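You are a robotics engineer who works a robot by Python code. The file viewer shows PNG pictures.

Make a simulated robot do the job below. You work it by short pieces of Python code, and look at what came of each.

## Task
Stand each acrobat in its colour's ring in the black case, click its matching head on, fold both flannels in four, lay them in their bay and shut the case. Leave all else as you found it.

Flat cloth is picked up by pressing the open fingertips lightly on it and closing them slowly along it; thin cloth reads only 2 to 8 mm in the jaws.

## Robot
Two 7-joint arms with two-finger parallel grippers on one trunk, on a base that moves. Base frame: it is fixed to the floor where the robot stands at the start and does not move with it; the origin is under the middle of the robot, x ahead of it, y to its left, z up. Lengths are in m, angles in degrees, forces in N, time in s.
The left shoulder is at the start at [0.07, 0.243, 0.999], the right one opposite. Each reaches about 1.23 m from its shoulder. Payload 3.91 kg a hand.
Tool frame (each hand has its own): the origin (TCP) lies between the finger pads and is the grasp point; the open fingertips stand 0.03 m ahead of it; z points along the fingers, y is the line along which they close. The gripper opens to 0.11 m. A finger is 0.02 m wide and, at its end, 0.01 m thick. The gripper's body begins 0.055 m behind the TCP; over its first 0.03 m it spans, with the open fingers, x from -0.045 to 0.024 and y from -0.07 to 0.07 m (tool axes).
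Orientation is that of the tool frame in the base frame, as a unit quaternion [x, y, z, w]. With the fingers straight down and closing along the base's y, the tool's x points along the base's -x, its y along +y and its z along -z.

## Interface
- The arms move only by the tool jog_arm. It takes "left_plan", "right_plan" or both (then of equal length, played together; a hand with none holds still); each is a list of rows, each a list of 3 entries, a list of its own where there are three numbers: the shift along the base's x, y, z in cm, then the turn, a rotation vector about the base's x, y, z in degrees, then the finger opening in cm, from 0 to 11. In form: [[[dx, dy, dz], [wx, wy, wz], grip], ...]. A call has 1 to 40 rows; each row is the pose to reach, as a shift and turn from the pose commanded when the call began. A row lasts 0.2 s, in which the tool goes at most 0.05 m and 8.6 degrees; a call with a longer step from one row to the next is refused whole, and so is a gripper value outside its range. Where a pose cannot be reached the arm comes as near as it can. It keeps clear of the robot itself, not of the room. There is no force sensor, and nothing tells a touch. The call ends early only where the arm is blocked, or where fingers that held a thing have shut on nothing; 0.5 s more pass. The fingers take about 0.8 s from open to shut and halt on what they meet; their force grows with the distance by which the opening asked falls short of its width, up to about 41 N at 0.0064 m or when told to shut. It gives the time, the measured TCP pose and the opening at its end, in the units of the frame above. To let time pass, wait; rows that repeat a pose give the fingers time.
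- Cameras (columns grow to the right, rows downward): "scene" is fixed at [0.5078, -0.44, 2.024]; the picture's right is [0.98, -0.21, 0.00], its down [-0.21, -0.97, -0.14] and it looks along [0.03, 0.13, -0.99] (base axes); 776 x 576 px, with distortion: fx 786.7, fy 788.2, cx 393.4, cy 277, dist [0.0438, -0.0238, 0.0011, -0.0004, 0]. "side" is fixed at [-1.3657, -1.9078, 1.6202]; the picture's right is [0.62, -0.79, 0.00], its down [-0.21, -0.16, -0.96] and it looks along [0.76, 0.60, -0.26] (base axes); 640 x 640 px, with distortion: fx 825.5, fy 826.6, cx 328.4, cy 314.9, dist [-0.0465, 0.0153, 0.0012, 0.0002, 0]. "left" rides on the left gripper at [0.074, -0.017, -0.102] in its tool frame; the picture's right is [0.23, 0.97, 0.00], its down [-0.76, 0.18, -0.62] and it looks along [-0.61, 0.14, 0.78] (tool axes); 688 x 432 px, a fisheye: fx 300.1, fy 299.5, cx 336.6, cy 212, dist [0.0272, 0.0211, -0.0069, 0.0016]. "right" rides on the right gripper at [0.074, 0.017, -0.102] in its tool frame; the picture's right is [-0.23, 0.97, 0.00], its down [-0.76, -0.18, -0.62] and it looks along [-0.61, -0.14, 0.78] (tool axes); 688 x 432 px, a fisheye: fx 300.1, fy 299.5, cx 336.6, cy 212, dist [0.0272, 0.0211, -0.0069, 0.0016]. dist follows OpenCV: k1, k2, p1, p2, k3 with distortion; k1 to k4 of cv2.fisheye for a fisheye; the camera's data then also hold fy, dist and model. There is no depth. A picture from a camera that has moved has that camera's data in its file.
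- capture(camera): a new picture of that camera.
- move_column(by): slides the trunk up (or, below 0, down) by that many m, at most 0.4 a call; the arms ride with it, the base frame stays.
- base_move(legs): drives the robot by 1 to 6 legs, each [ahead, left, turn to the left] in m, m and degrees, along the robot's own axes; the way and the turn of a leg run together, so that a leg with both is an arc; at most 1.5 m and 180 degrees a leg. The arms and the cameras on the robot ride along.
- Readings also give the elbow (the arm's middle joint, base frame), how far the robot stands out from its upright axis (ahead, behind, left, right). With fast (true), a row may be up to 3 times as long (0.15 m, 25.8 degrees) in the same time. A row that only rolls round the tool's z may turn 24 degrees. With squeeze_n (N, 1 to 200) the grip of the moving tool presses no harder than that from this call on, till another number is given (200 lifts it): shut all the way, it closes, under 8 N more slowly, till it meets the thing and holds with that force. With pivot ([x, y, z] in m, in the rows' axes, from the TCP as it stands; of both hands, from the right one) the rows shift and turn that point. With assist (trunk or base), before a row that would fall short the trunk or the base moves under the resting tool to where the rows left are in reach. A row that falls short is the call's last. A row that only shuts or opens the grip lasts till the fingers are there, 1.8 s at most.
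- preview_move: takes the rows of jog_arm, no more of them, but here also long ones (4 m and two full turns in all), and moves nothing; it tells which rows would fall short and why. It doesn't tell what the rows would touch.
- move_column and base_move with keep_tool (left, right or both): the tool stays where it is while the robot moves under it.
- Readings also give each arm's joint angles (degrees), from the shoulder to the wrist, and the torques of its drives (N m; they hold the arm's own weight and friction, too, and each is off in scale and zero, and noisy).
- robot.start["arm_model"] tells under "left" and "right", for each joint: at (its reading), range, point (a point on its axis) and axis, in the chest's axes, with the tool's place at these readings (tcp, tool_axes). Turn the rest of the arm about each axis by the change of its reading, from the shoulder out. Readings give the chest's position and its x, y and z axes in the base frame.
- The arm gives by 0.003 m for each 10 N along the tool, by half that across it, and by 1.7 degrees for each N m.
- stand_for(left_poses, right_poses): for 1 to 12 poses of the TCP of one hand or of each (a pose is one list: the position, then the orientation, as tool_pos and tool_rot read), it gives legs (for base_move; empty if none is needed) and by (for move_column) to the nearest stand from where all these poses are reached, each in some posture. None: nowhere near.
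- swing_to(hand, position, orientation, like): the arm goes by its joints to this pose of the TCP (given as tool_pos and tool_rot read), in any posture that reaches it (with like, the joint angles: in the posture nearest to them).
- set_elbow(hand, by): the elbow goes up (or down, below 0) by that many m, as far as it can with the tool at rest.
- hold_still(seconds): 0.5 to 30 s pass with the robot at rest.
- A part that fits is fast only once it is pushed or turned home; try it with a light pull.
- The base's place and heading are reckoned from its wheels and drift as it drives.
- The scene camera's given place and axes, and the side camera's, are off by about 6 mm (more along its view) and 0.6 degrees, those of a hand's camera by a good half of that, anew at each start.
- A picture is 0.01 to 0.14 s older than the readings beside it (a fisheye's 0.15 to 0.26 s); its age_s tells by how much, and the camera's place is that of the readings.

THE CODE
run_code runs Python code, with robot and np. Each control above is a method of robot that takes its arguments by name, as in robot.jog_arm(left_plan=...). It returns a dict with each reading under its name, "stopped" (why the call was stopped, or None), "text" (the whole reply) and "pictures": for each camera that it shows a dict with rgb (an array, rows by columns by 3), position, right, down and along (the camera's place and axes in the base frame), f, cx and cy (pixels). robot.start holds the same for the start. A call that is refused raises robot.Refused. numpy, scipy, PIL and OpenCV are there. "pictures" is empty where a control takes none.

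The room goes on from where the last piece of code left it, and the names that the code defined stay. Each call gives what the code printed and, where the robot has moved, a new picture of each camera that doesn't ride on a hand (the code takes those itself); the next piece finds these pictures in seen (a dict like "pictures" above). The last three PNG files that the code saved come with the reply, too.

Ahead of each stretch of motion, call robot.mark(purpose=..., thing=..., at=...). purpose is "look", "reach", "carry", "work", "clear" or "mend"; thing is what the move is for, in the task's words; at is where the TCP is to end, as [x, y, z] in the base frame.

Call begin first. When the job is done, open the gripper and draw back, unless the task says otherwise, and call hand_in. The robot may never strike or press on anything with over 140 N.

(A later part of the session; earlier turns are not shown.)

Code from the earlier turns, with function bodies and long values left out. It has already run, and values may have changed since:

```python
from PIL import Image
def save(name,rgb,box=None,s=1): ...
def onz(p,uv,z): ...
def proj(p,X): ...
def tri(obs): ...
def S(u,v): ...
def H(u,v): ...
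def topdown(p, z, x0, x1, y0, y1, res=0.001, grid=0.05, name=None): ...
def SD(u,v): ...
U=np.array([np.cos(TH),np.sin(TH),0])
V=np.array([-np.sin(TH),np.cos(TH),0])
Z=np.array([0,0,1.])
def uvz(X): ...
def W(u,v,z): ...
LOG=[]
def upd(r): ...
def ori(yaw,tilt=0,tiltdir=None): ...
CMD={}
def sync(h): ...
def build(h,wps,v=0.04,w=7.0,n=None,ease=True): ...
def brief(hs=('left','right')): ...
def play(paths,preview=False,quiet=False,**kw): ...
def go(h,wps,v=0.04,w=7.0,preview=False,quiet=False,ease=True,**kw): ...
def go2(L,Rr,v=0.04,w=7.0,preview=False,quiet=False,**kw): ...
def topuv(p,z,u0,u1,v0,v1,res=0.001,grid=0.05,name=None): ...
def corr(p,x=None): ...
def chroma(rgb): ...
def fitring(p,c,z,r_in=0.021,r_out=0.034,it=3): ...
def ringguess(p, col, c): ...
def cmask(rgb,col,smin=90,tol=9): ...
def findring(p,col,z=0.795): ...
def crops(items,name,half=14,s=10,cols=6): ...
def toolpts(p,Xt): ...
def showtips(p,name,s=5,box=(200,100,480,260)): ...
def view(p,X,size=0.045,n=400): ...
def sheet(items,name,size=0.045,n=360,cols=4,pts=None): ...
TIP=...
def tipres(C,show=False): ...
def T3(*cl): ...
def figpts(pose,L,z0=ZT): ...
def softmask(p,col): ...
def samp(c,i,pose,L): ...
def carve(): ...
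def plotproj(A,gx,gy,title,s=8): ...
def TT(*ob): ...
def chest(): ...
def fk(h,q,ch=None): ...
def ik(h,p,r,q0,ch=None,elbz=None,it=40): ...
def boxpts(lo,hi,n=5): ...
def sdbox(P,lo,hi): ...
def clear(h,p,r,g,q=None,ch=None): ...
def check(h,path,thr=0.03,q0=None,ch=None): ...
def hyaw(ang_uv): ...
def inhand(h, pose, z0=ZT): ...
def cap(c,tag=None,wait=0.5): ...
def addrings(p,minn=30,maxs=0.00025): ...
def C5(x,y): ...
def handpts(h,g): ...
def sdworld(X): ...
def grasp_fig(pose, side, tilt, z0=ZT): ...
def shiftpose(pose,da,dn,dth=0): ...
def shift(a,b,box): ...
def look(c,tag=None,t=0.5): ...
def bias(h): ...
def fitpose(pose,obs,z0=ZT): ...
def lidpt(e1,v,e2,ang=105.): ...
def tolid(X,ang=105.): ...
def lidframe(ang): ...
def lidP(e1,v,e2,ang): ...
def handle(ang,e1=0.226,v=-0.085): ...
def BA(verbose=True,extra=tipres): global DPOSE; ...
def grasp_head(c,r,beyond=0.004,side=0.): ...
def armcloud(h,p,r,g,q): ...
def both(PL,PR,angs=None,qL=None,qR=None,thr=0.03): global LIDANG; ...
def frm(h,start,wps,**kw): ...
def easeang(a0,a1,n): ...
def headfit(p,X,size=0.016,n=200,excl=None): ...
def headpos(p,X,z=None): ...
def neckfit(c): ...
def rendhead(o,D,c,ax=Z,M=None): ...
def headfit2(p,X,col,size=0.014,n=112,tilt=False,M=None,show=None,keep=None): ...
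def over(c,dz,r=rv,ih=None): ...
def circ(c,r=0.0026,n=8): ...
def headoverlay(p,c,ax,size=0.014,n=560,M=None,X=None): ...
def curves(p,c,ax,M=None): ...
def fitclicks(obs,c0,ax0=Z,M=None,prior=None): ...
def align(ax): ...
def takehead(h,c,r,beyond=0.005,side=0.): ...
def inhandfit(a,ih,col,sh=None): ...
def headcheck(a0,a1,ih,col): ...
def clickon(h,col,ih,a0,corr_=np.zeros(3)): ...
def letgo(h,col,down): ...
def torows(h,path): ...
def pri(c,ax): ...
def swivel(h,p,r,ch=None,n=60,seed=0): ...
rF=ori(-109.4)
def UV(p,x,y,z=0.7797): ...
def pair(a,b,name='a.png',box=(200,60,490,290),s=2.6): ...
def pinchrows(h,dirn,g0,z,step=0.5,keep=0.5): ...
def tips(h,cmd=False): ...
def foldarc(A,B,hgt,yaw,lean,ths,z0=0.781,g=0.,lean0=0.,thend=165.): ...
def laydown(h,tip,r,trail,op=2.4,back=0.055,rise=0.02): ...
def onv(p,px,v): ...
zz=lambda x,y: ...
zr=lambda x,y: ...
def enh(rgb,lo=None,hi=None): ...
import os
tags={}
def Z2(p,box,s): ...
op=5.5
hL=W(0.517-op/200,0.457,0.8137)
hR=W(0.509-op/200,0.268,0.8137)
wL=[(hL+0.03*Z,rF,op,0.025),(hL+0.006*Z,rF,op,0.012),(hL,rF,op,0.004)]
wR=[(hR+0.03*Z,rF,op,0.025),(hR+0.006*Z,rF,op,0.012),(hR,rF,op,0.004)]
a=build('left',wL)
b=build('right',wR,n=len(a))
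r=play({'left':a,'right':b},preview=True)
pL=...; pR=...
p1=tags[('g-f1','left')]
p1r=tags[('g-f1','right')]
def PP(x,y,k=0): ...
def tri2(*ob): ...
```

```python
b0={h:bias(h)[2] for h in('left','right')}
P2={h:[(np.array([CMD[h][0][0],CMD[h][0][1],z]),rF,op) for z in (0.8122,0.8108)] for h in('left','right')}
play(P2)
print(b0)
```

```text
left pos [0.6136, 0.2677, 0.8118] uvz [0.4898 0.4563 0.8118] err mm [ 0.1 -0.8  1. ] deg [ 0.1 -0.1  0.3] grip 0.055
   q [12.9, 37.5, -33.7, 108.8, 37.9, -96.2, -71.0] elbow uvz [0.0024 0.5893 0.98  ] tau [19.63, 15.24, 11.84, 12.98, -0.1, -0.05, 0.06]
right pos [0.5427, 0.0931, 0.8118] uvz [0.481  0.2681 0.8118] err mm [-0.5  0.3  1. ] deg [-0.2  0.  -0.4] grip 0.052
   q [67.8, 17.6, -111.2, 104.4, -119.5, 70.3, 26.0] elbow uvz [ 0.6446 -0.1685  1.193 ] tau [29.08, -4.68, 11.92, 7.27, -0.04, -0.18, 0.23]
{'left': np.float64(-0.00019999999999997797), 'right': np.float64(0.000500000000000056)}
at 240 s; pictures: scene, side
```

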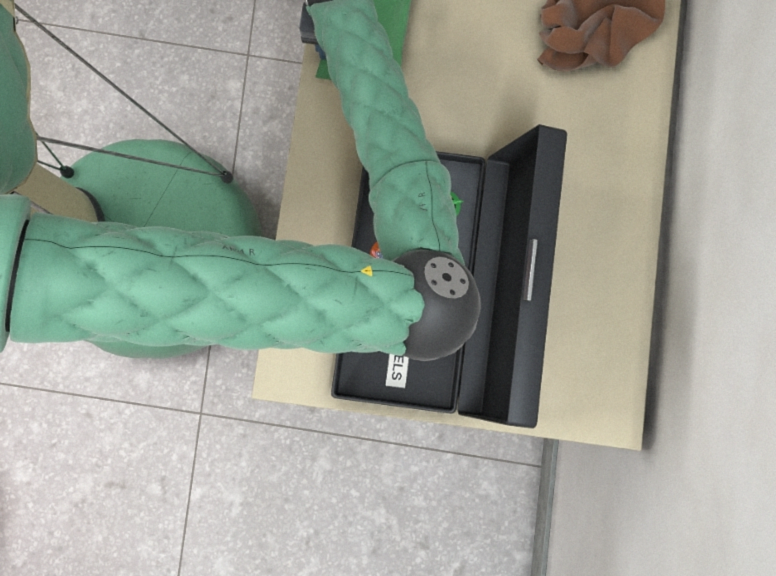

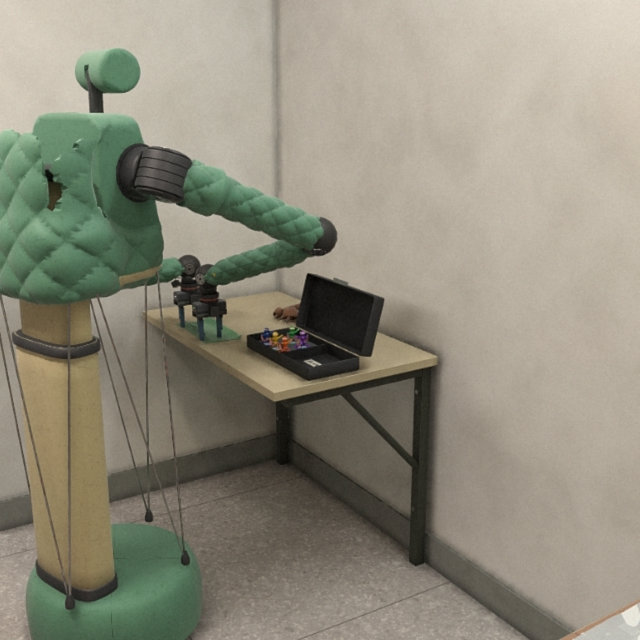

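```python
def sweep(h,p0,dirn,prof,z0):
    return [(np.array([p0[0],p0[1],z0+dz])+dirn*d,CMD[h][1],CMD[h][2]) for d,dz in prof]
S0={h:CMD[h][0].copy() for h in('left','right')};ZS={'left':0.8130,'right':0.8124}
prof=[(0.001,0),(0.006,0),(0.012,0),(0.018,0),(0.023,0),(0.028,0.0005)]
robot.mark(purpose='mend',thing='green flannel',at=[float(x) for x in S0['right']-0.068*U])
play({h:sweep(h,S0[h],-U,prof,ZS[h]) for h in S0})
pL=look('left','g-hem1');pR=cap('right','g-hem1',wait=0);pair(pL,pR)
```

```text
left pos [0.5869, 0.2772, 0.813] uvz [0.4615 0.4564 0.813 ] err mm [-0.2 -0.6 -0.5] deg [0.1 0.1 0.3] grip 0.055
   q [10.3, 39.6, -33.1, 111.8, 38.3, -95.8, -70.0] elbow uvz [-0.0227  0.5974  0.986 ] tau [19.88, 17.02, 12.08, 13.96, -0.14, -0.14, 0.09]
right pos [0.5166, 0.1025, 0.8137] uvz [0.4532 0.2683 0.8137] err mm [-0.2  0.4  0.8] deg [-0.1  0.2 -0.4] grip 0.0549
   q [67.0, 16.8, -111.4, 106.4, -120.8, 71.5, 28.8] elbow uvz [ 0.6413 -0.1622  1.185 ] tau [29.26, -3.64, 13.47, 6.93, -0.12, -0.2, 0.11]
at 243 s; pictures: scene, side, a.png
```

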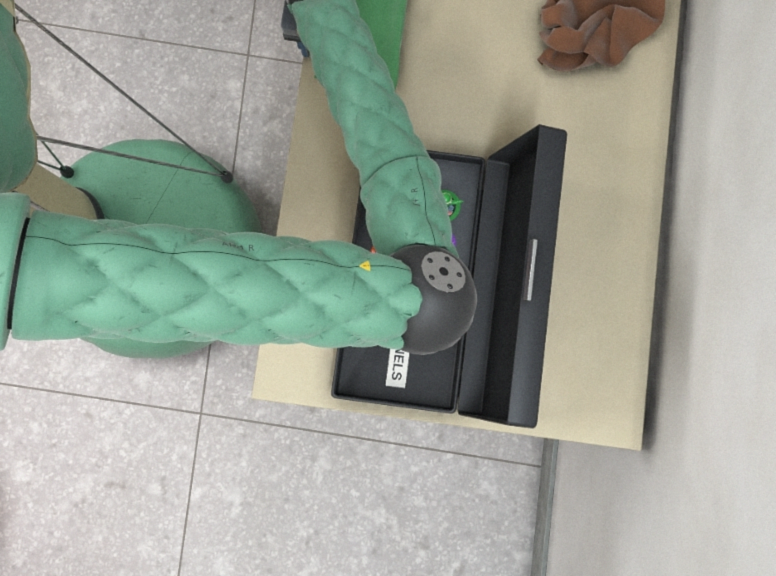

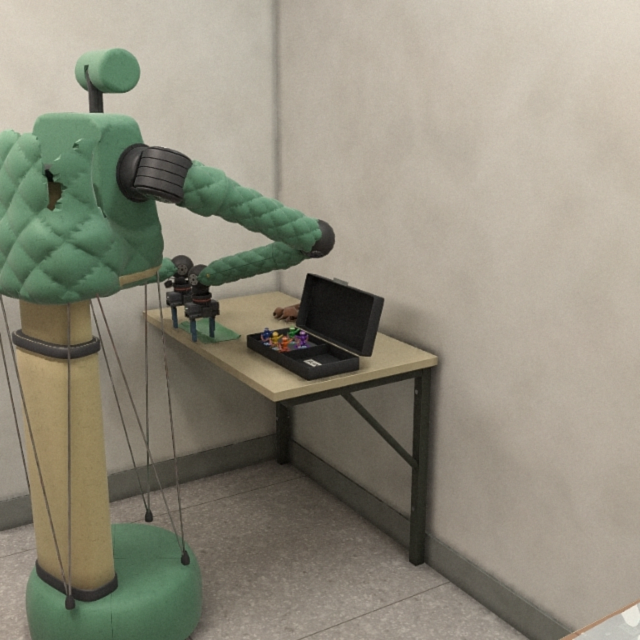

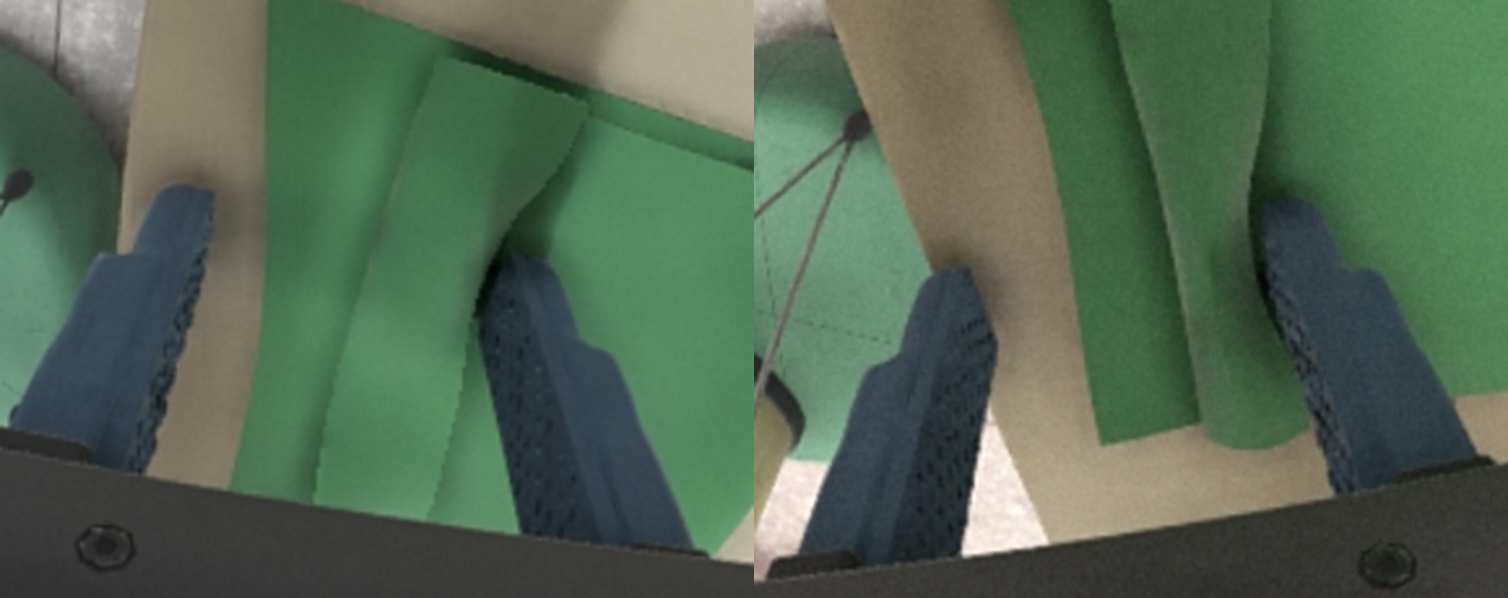

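```python
save('a.png',pL['rgb'],(280,50,460,250),6);save('b.png',pR['rgb'],(290,40,450,250),6)
a=topuv(corr(pL),0.783,0.40,0.62,0.38,0.53,res=0.0003,grid=0.02,name='c.png')
```

```text
at 243 s; pictures: a.png, b.png, c.png
```

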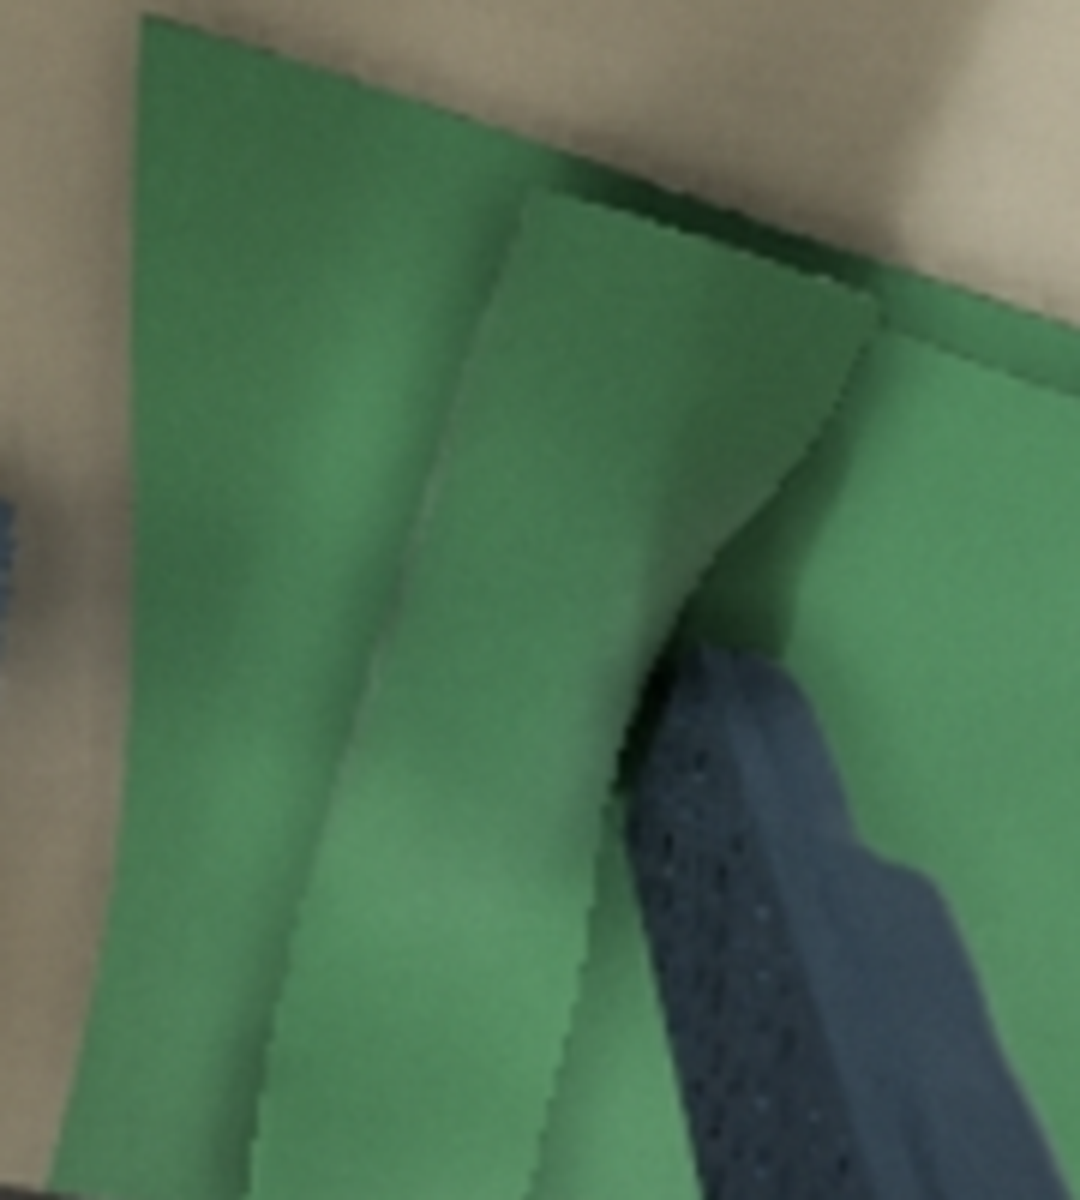

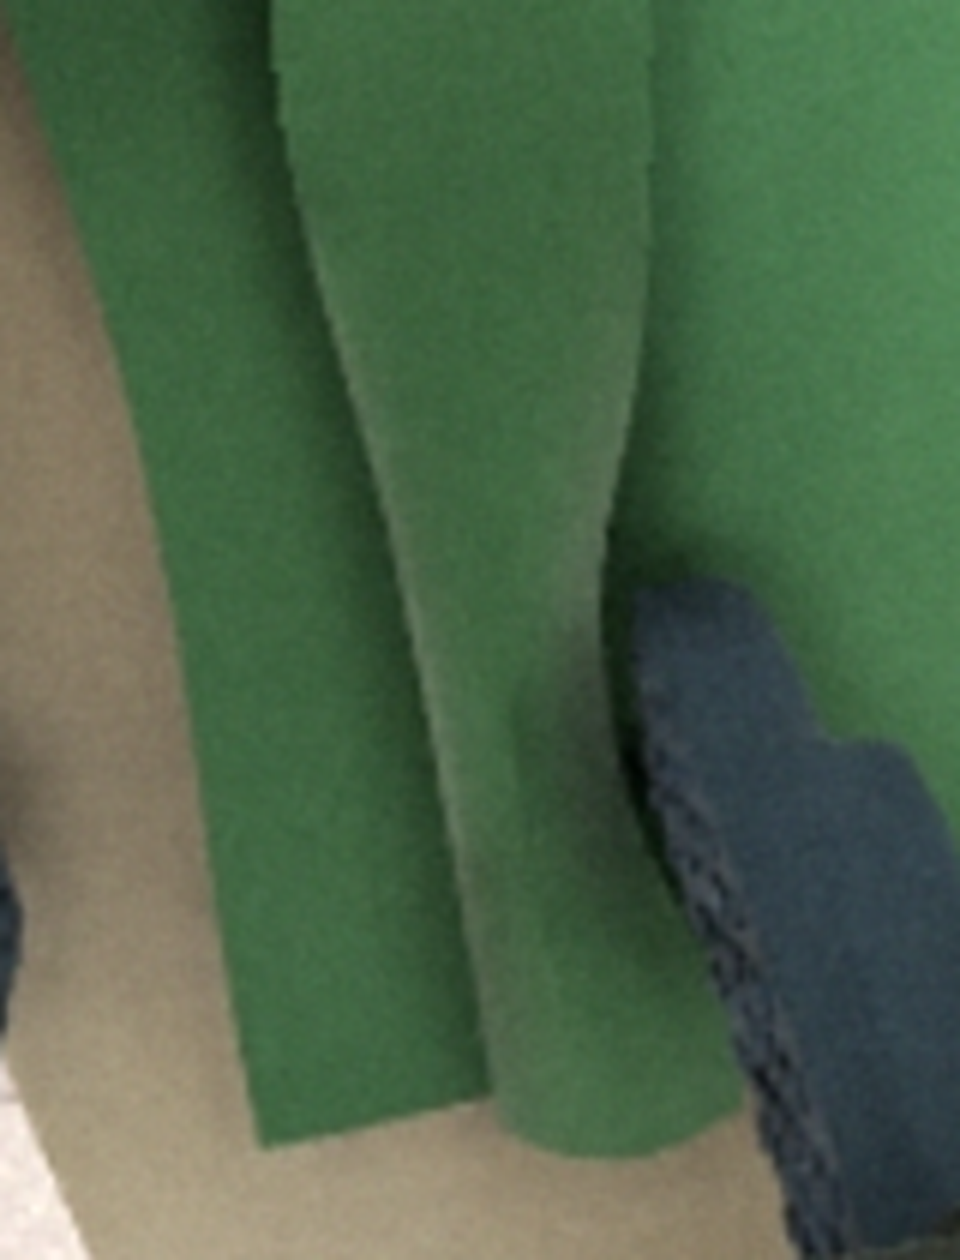

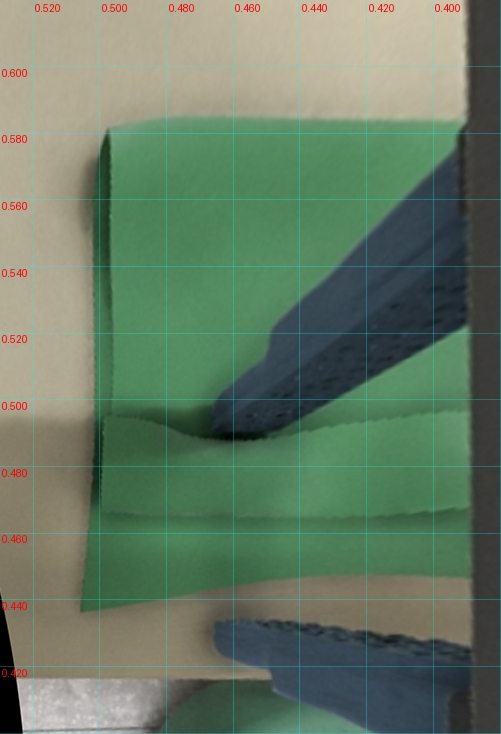

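```python
S1={h:CMD[h][0].copy() for h in('left','right')}
pl=[(0.003,0.002),(0.007,0.005),(0.012,0.008),(0.018,0.011),(0.025,0.013),(0.033,0.013),(0.042,0.011),(0.050,0.009),(0.055,0.008)]
pr=[(0.004,0.0),(0.009,0.001),(0.014,0.003),(0.020,0.005),(0.026,0.007),(0.033,0.008),(0.040,0.007),(0.046,0.006),(0.050,0.006)]
a=sweep('left',S1['left'],-U,pl,S1['left'][2]);b=sweep('right',S1['right'],-U,pr,S1['right'][2])
both(a,b,thr=0.04)
play({'left':a,'right':b})
pL=look('left','g-hem2');pR=cap('right','g-hem2',wait=0)
save('l.png',pL['rgb'],None,2);save('r.png',pR['rgb'],None,2)
```

```text
9 rows ik err 0.0001 [  5.  43. -32. 117.  39. -95. -69.] [  66.   15. -112.  109. -123.   73.   33.] elbows [-0.0675  0.6176  0.9987] [ 0.6351 -0.1439  1.1741] {'l:fing/table': (0.007, 0), 'r:fing/table': (0.005, 0), 'arms': (0.039, 7)}
left pos [0.5357, 0.2954, 0.8212] uvz [0.4072 0.4566 0.8212] err mm [ 0.5 -0.6 -0.3] deg [0.1 0.1 0.3] grip 0.055
   q [4.6, 43.4, -30.9, 117.7, 38.7, -94.8, -68.4] elbow uvz [-0.0723  0.6117  1.002 ] tau [15.36, 18.57, 12.7, 13.98, -0.14, -0.12, 0.1]
right pos [0.469, 0.1187, 0.8191] uvz [0.4029 0.2677 0.8191] err mm [-0.6 -0.1  0.2] deg [-0.1  0.2 -0.4] grip 0.0549
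   q [66.1, 15.0, -112.4, 109.8, -123.0, 73.4, 34.2] elbow uvz [ 0.6347 -0.1465  1.176 ] tau [28.38, -3.64, 12.58, 8.33, -0.32, -0.06, 0.14]
at 245 s; pictures: scene, side, l.png, r.png
```

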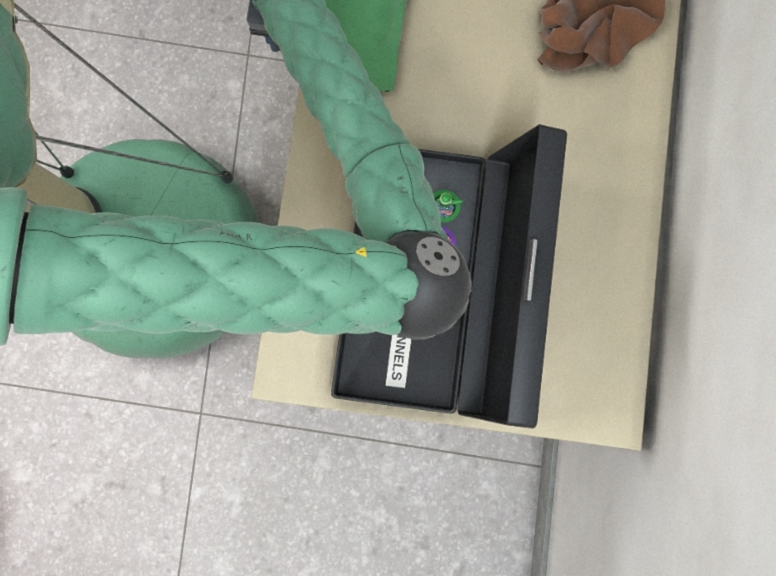

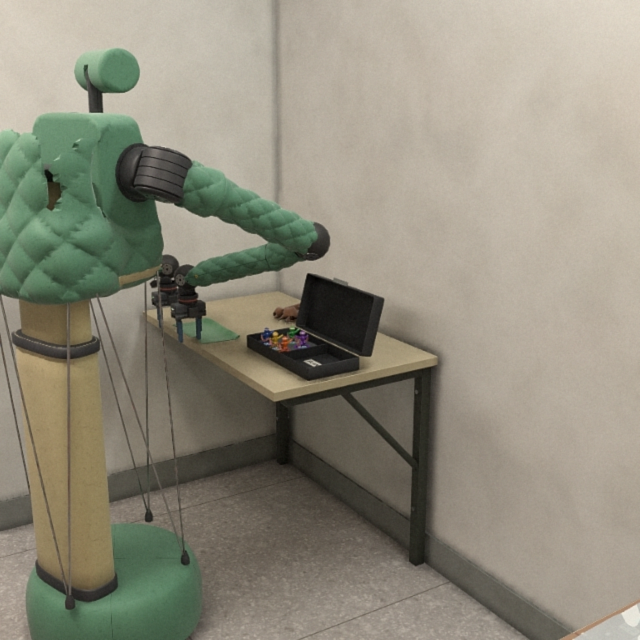

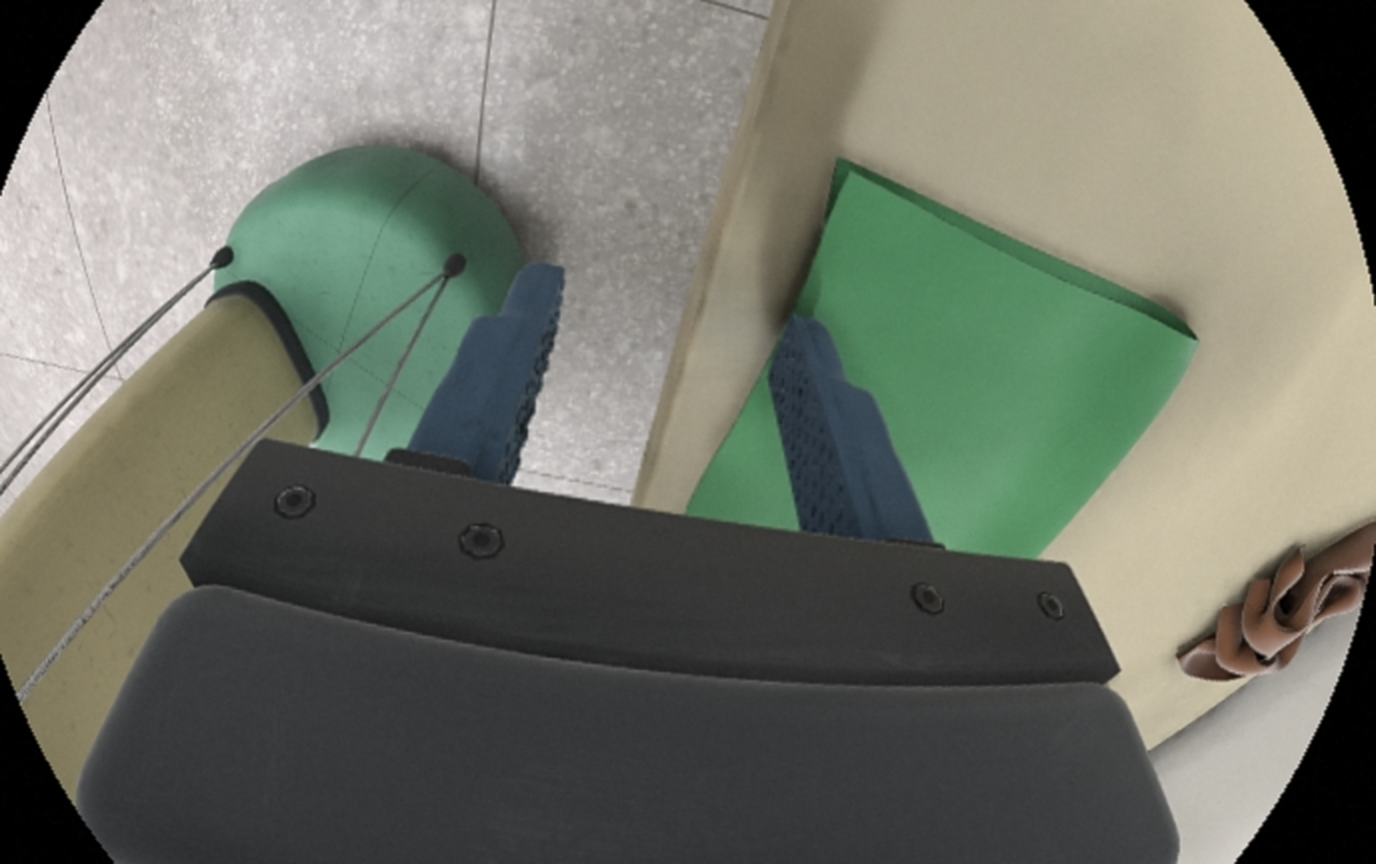

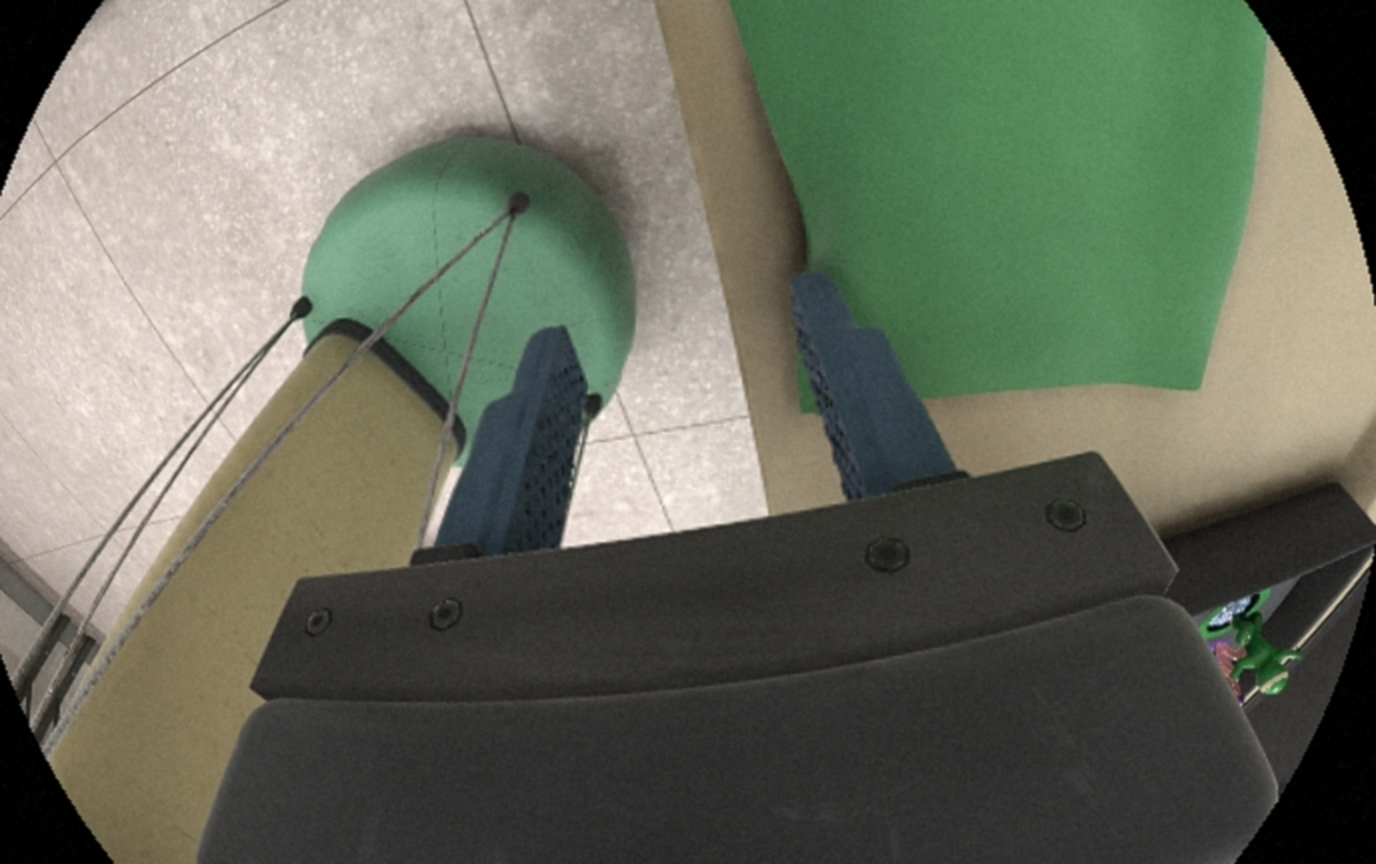

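```python
print('L: low corner',UV(pL,838,157),'top corner',UV(pL,851,170,0.782),'crease',UV(pL,1197,339,0.786))
print('R: corner',UV(pR,803,412,0.782),'crease',UV(pR,1201,390,0.786))
rA=ori(-19.4,8);rB=ori(160.6,8)
def tcp(u,v,ztip,r): return W(u,v,ztip)-r.apply([0,0,0.03])
preA=tcp(0.458,0.488,0.845,rA);preB=tcp(0.562,0.486,0.845,rB)
cL,cR=CMD['left'][0],CMD['right'][0]
wL=[(cL-0.012*U+0.004*Z,None,None,0.012),(W(0.40,0.47,0.865),ori(-85),4.5),(W(0.435,0.488,0.885),ori(-40,5),4.0),(preA,rA,4.0)]
wR=[(cR-0.016*U+0.001*Z,None,None,0.012),(W(0.40,0.268,0.865),ori(-120),4.5),(W(0.555,0.33,0.90),ori(-175,5),4.0),(preB,rB,4.0)]
b=build('right',wR);a=build('left',wL,n=len(b));qL,qR=both(a,b,thr=0.04)
play({'left':a,'right':b},preview=True)
```

```text
L: low corner [0.4369 0.5055 0.7797] top corner [0.4404 0.5038 0.782 ] crease [0.5784 0.4972 0.786 ]
R: corner [0.4314 0.2286 0.782 ] crease [0.5797 0.2073 0.786 ]
17 rows ik err 0.0001 [   0.   23.   -8.  118.   25. -105.   -1.] [  62.    0.  -90.   72. -108.   81.   92.] elbows [-0.0467  0.468   0.9029] [ 0.5871 -0.0062  1.1539] {'l:fing/table': (0.015, 0), 'r:fing/table': (0.011, 0), 'arms': (0.038, 15)}
every row is in reach
at 245 s; pictures: scene, side
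```

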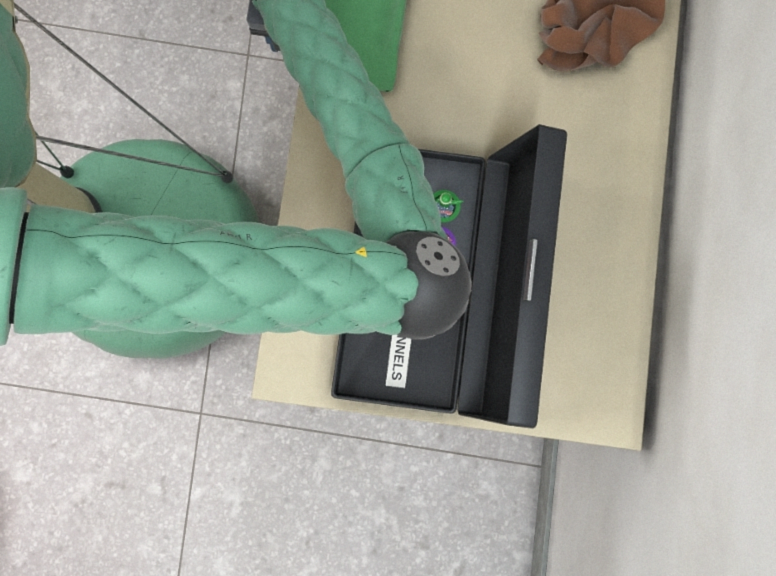

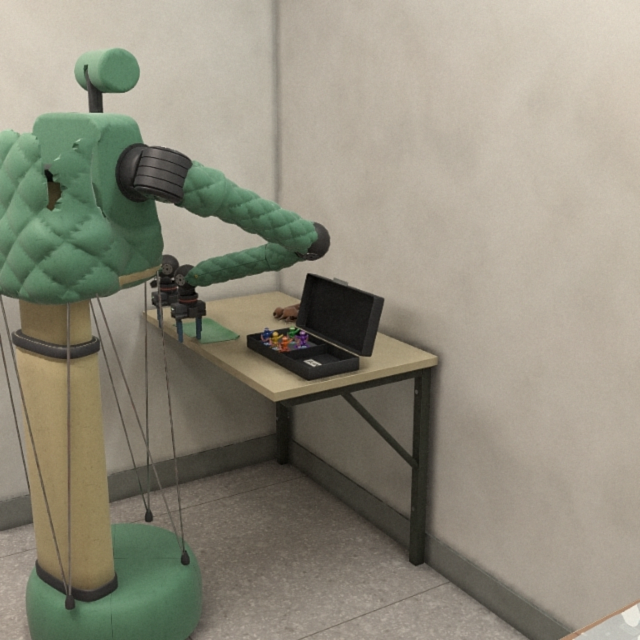

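```python
def arc2(A,B,hgt,r,ths,z0=0.7815,thend=172.,g=0.):
    A=np.array(A,float);B=np.array(B,float);out=[]
    for th in ths:
        s=(1-np.cos(np.radians(th)))/(1-np.cos(np.radians(thend)));q=A+(B-A)*s
        out.append((tcp(q[0],q[1],z0+hgt*np.sin(np.radians(th)),r),r,g))
    return out
ths=easeang(0,172,14)
a2=arc2((0.458,0.47),(0.453,0.26),0.09,rA,ths);b2=arc2((0.560,0.468),(0.56,0.245),0.09,rB,ths)
a2+=[(a2[-1][0]-0.05*V,rA,4.)];b2+=[(b2[-1][0]-0.05*V,rB,4.)]
both(a2,b2,qL=qL,qR=qR,thr=0.04)
r=play({'left':a+a2,'right':b+b2},preview=True)
```

```text
15 rows ik err 0.0002 [  -4.   10.  -31.  120.    5. -104.   14.] [  57.   30.  -94.  102. -114.   76.   94.] elbows [-0.0421  0.3255  0.865 ] [ 0.6125 -0.2876  1.143 ] {'l:fing/table': (0.01, 0), 'r:fing/table': (0.01, 0), 'arms': (0.037, 2)}
every row is in reach
at 245 s; pictures: scene, side
```

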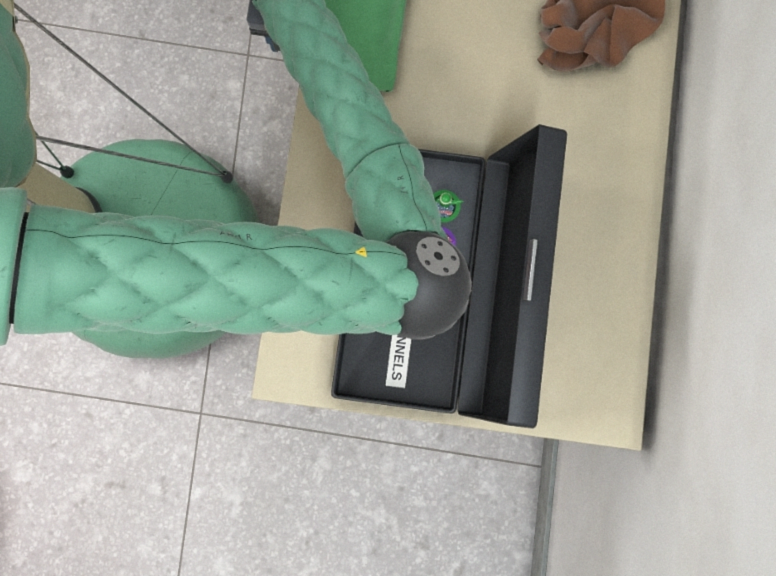

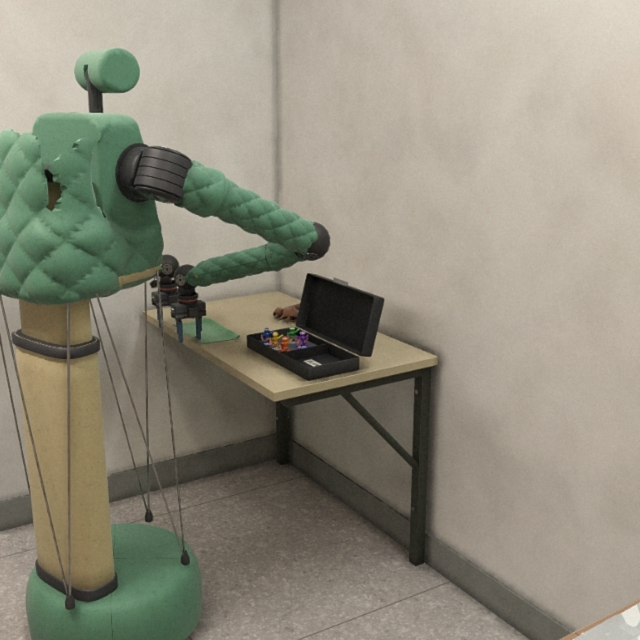

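```python
robot.mark(purpose='reach',thing='green flannel',at=[float(x) for x in preB])
play({'left':a,'right':b})
pL=look('left','g-pre2');pR=cap('right','g-pre2',wait=0)
save('l.png',pL['rgb'],None,2);save('r.png',pR['rgb'],None,2)
topuv(corr(pL),0.781,0.40,0.62,0.18,0.56,res=0.0004,grid=0.02,name='a.png');topuv(corr(pR),0.781,0.40,0.62,0.18,0.56,res=0.0004,grid=0.02,name='b.png')
def stack(names,out,ax=0):
    A=[np.array(Image.open(n).convert('RGB')) for n in names];Image.fromarray(np.concatenate(A,ax)).save(out)
    for n in names: os.remove(n)
stack(['a.png','b.png'],'d.png')
```

```text
left pos [0.5902, 0.309, 0.8749] uvz [0.4541 0.4875 0.8749] err mm [ 0.  -0.5  0.2] deg [-0.2  0.2 -0.1] grip 0.041
   q [0.5, 27.2, -10.5, 118.7, 28.4, -102.9, 3.1] elbow uvz [-0.0561  0.4934  0.92  ] tau [15.9, 13.51, 9.39, 14.98, -0.23, 0.19, 0.04]
right pos [0.6952, 0.2699, 0.8747] uvz [0.5661 0.4855 0.8747] err mm [-0.3 -0.4 -0. ] deg [-0.1  0.2 -0.4] grip 0.0419
   q [62.3, 0.4, -89.7, 73.3, -108.9, 81.6, 93.4] elbow uvz [ 0.5873 -0.0148  1.152 ] tau [33.12, -13.24, 13.53, 7.6, -0.08, -0.07, 0.08]
at 249 s; pictures: scene, side, l.png, r.png, d.png
```

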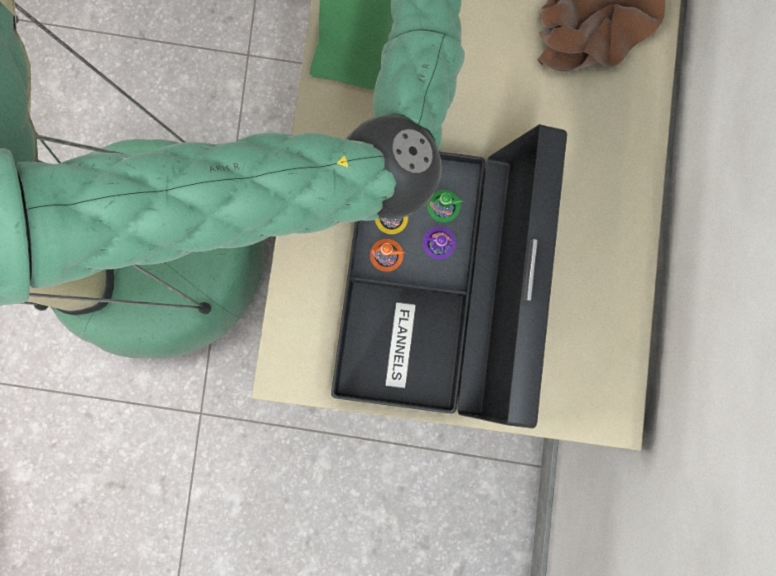

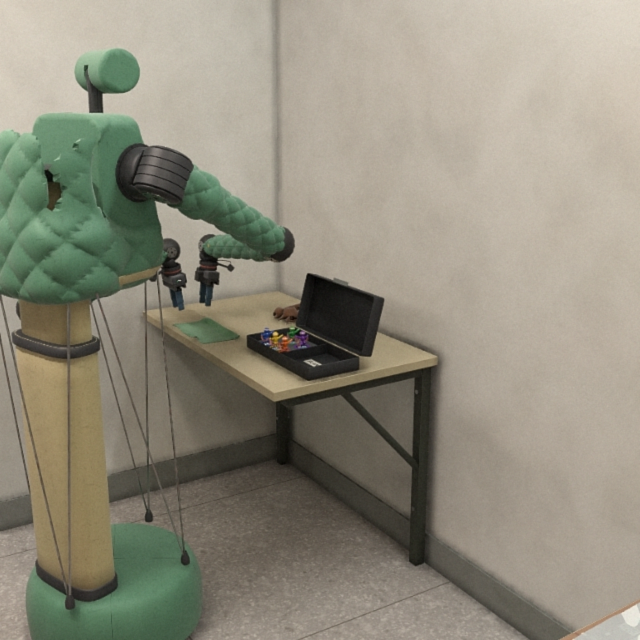

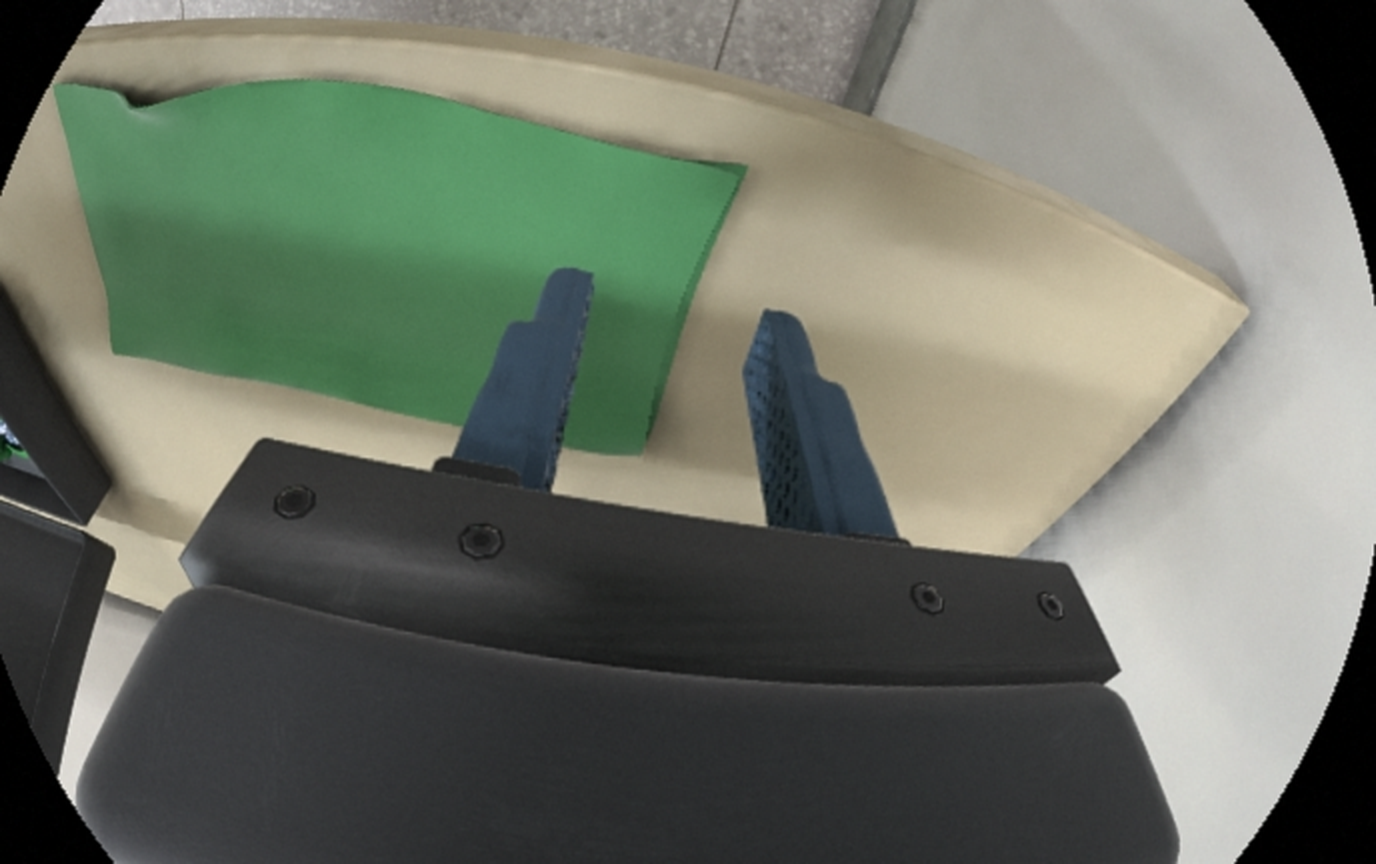

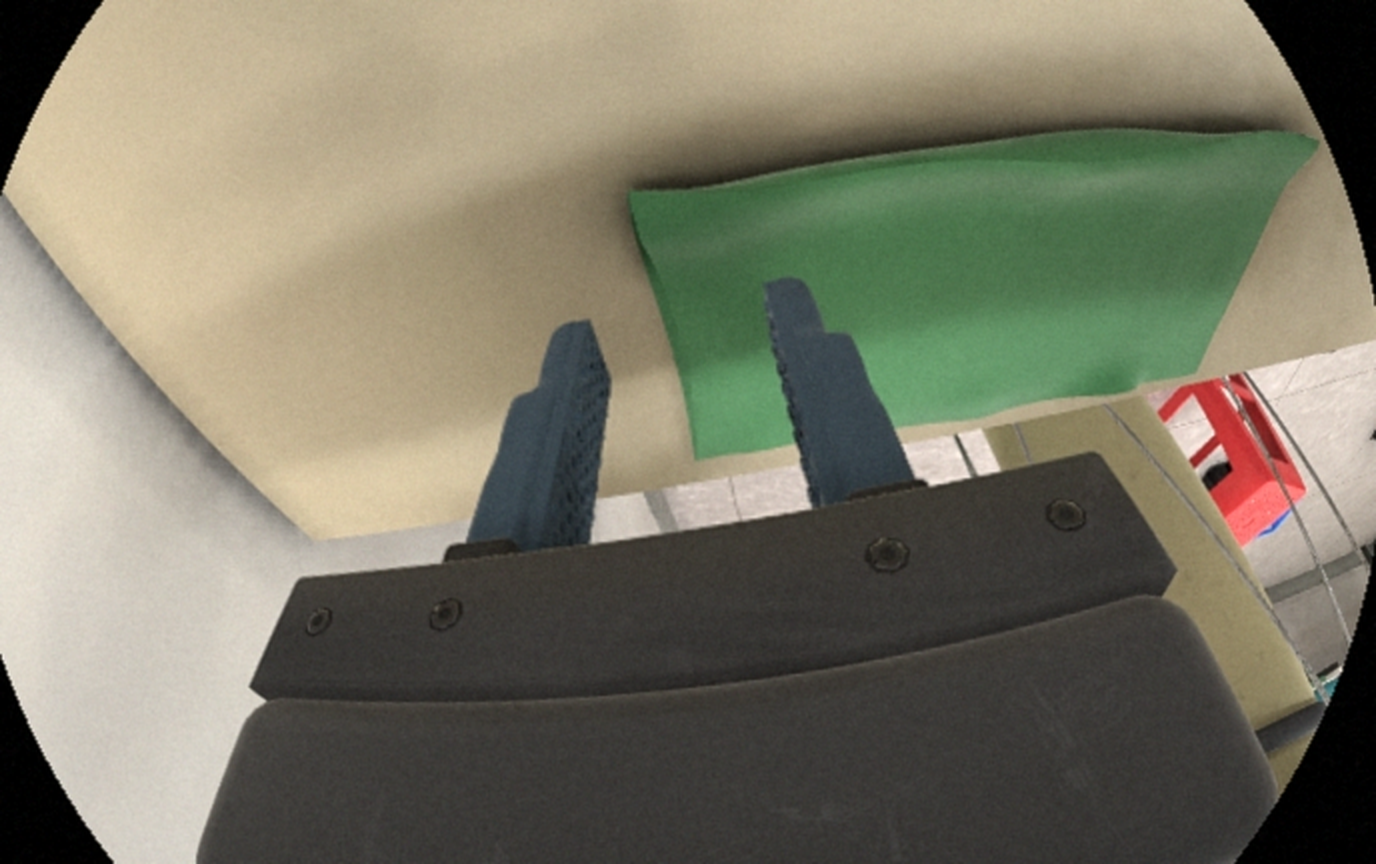

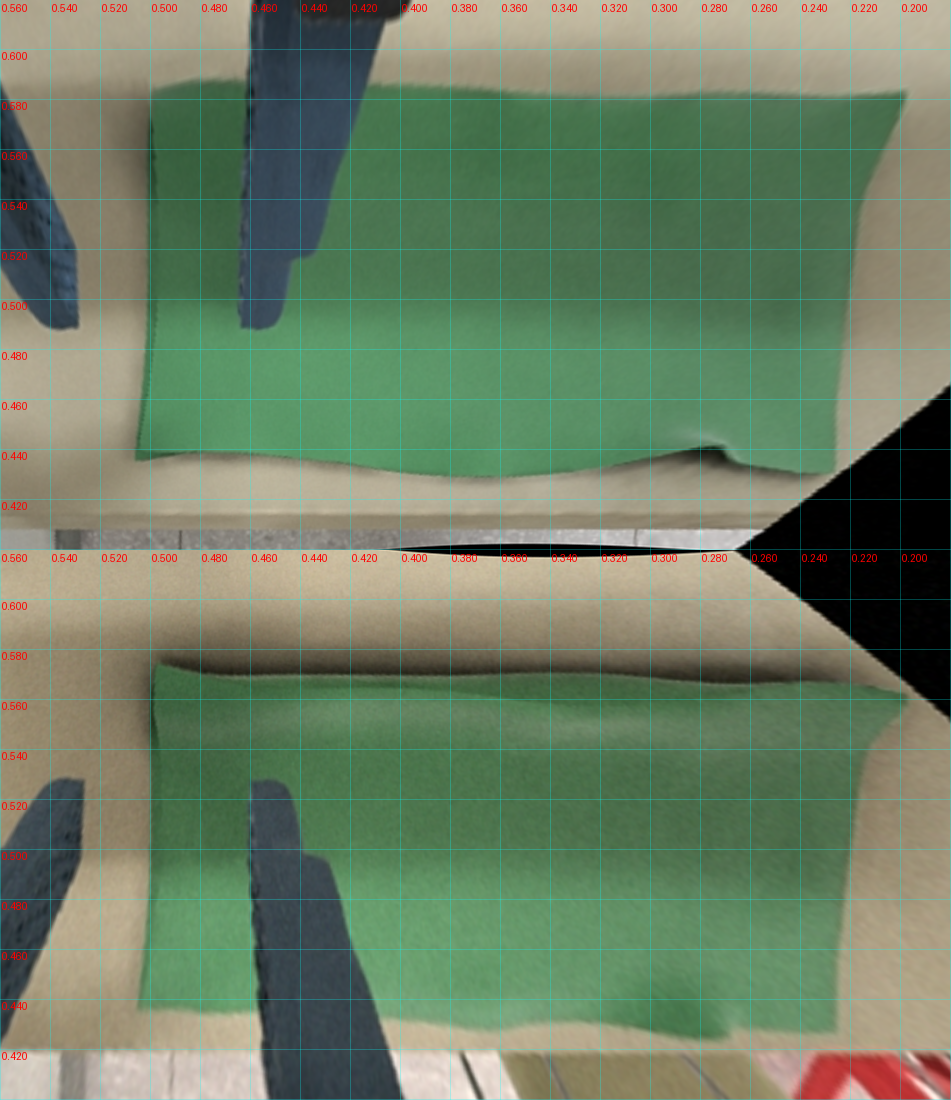

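```python
dA=tcp(0.458,0.5075-0.016,0.7812,rA);dB=tcp(0.556,0.5042-0.0155,0.7812,rB)
wL=[(dA+0.014*Z,rA,3.2,0.025),(dA,rA,3.2,0.005)];wR=[(dB+0.014*Z,rB,3.1,0.025),(dB,rB,3.1,0.005)]
a=build('left',wL);b=build('right',wR,n=len(a));both(a,b,thr=0.02)
r=play({'left':a,'right':b},preview=True)
if 'every row' in r['text']:
    robot.mark(purpose='reach',thing='green flannel',at=[float(x) for x in dB])
    play({'left':a,'right':b})
    p0L=cap('left','g-down2',wait=0.2);p0R=cap('right','g-down2',wait=0);pair(p0L,p0R,'a.png')
```

```text
6 rows ik err 0.0001 [ -1.  26. -12. 113.  26. -96.   1.] [  59.   -2.  -91.   67. -111.   77.   90.] elbows [-0.0655  0.487   0.9115] [0.5657 0.0046 1.1248] {'l:fing/table': (0.002, 5), 'r:fing/table': (0.002, 5), 'arms': (0.033, 5)}
every row is in reach
left pos [0.5916, 0.3118, 0.8132] uvz [0.4544 0.4906 0.8132] err mm [ 0.3 -1.1  2.3] deg [0.1 0.2 0.3] grip 0.0318
   q [-1.4, 26.3, -11.7, 113.3, 25.7, -96.3, 1.4] elbow uvz [-0.0691  0.4793  0.915 ] tau [11.56, 13.2, 8.0, 12.7, 0.02, -0.19, 0.09]
right pos [0.6897, 0.2749, 0.814] uvz [0.5592 0.4884 0.814 ] err mm [-1.   0.   3.1] deg [-0.1  0.  -0.4] grip 0.031
   q [59.2, -1.6, -91.6, 67.8, -110.8, 77.9, 91.0] elbow uvz [ 0.5662 -0.0031  1.127 ] tau [31.33, -13.35, 10.76, 5.58, -0.15, -0.28, 0.07]
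at 251 s; pictures: scene, side, a.png
```

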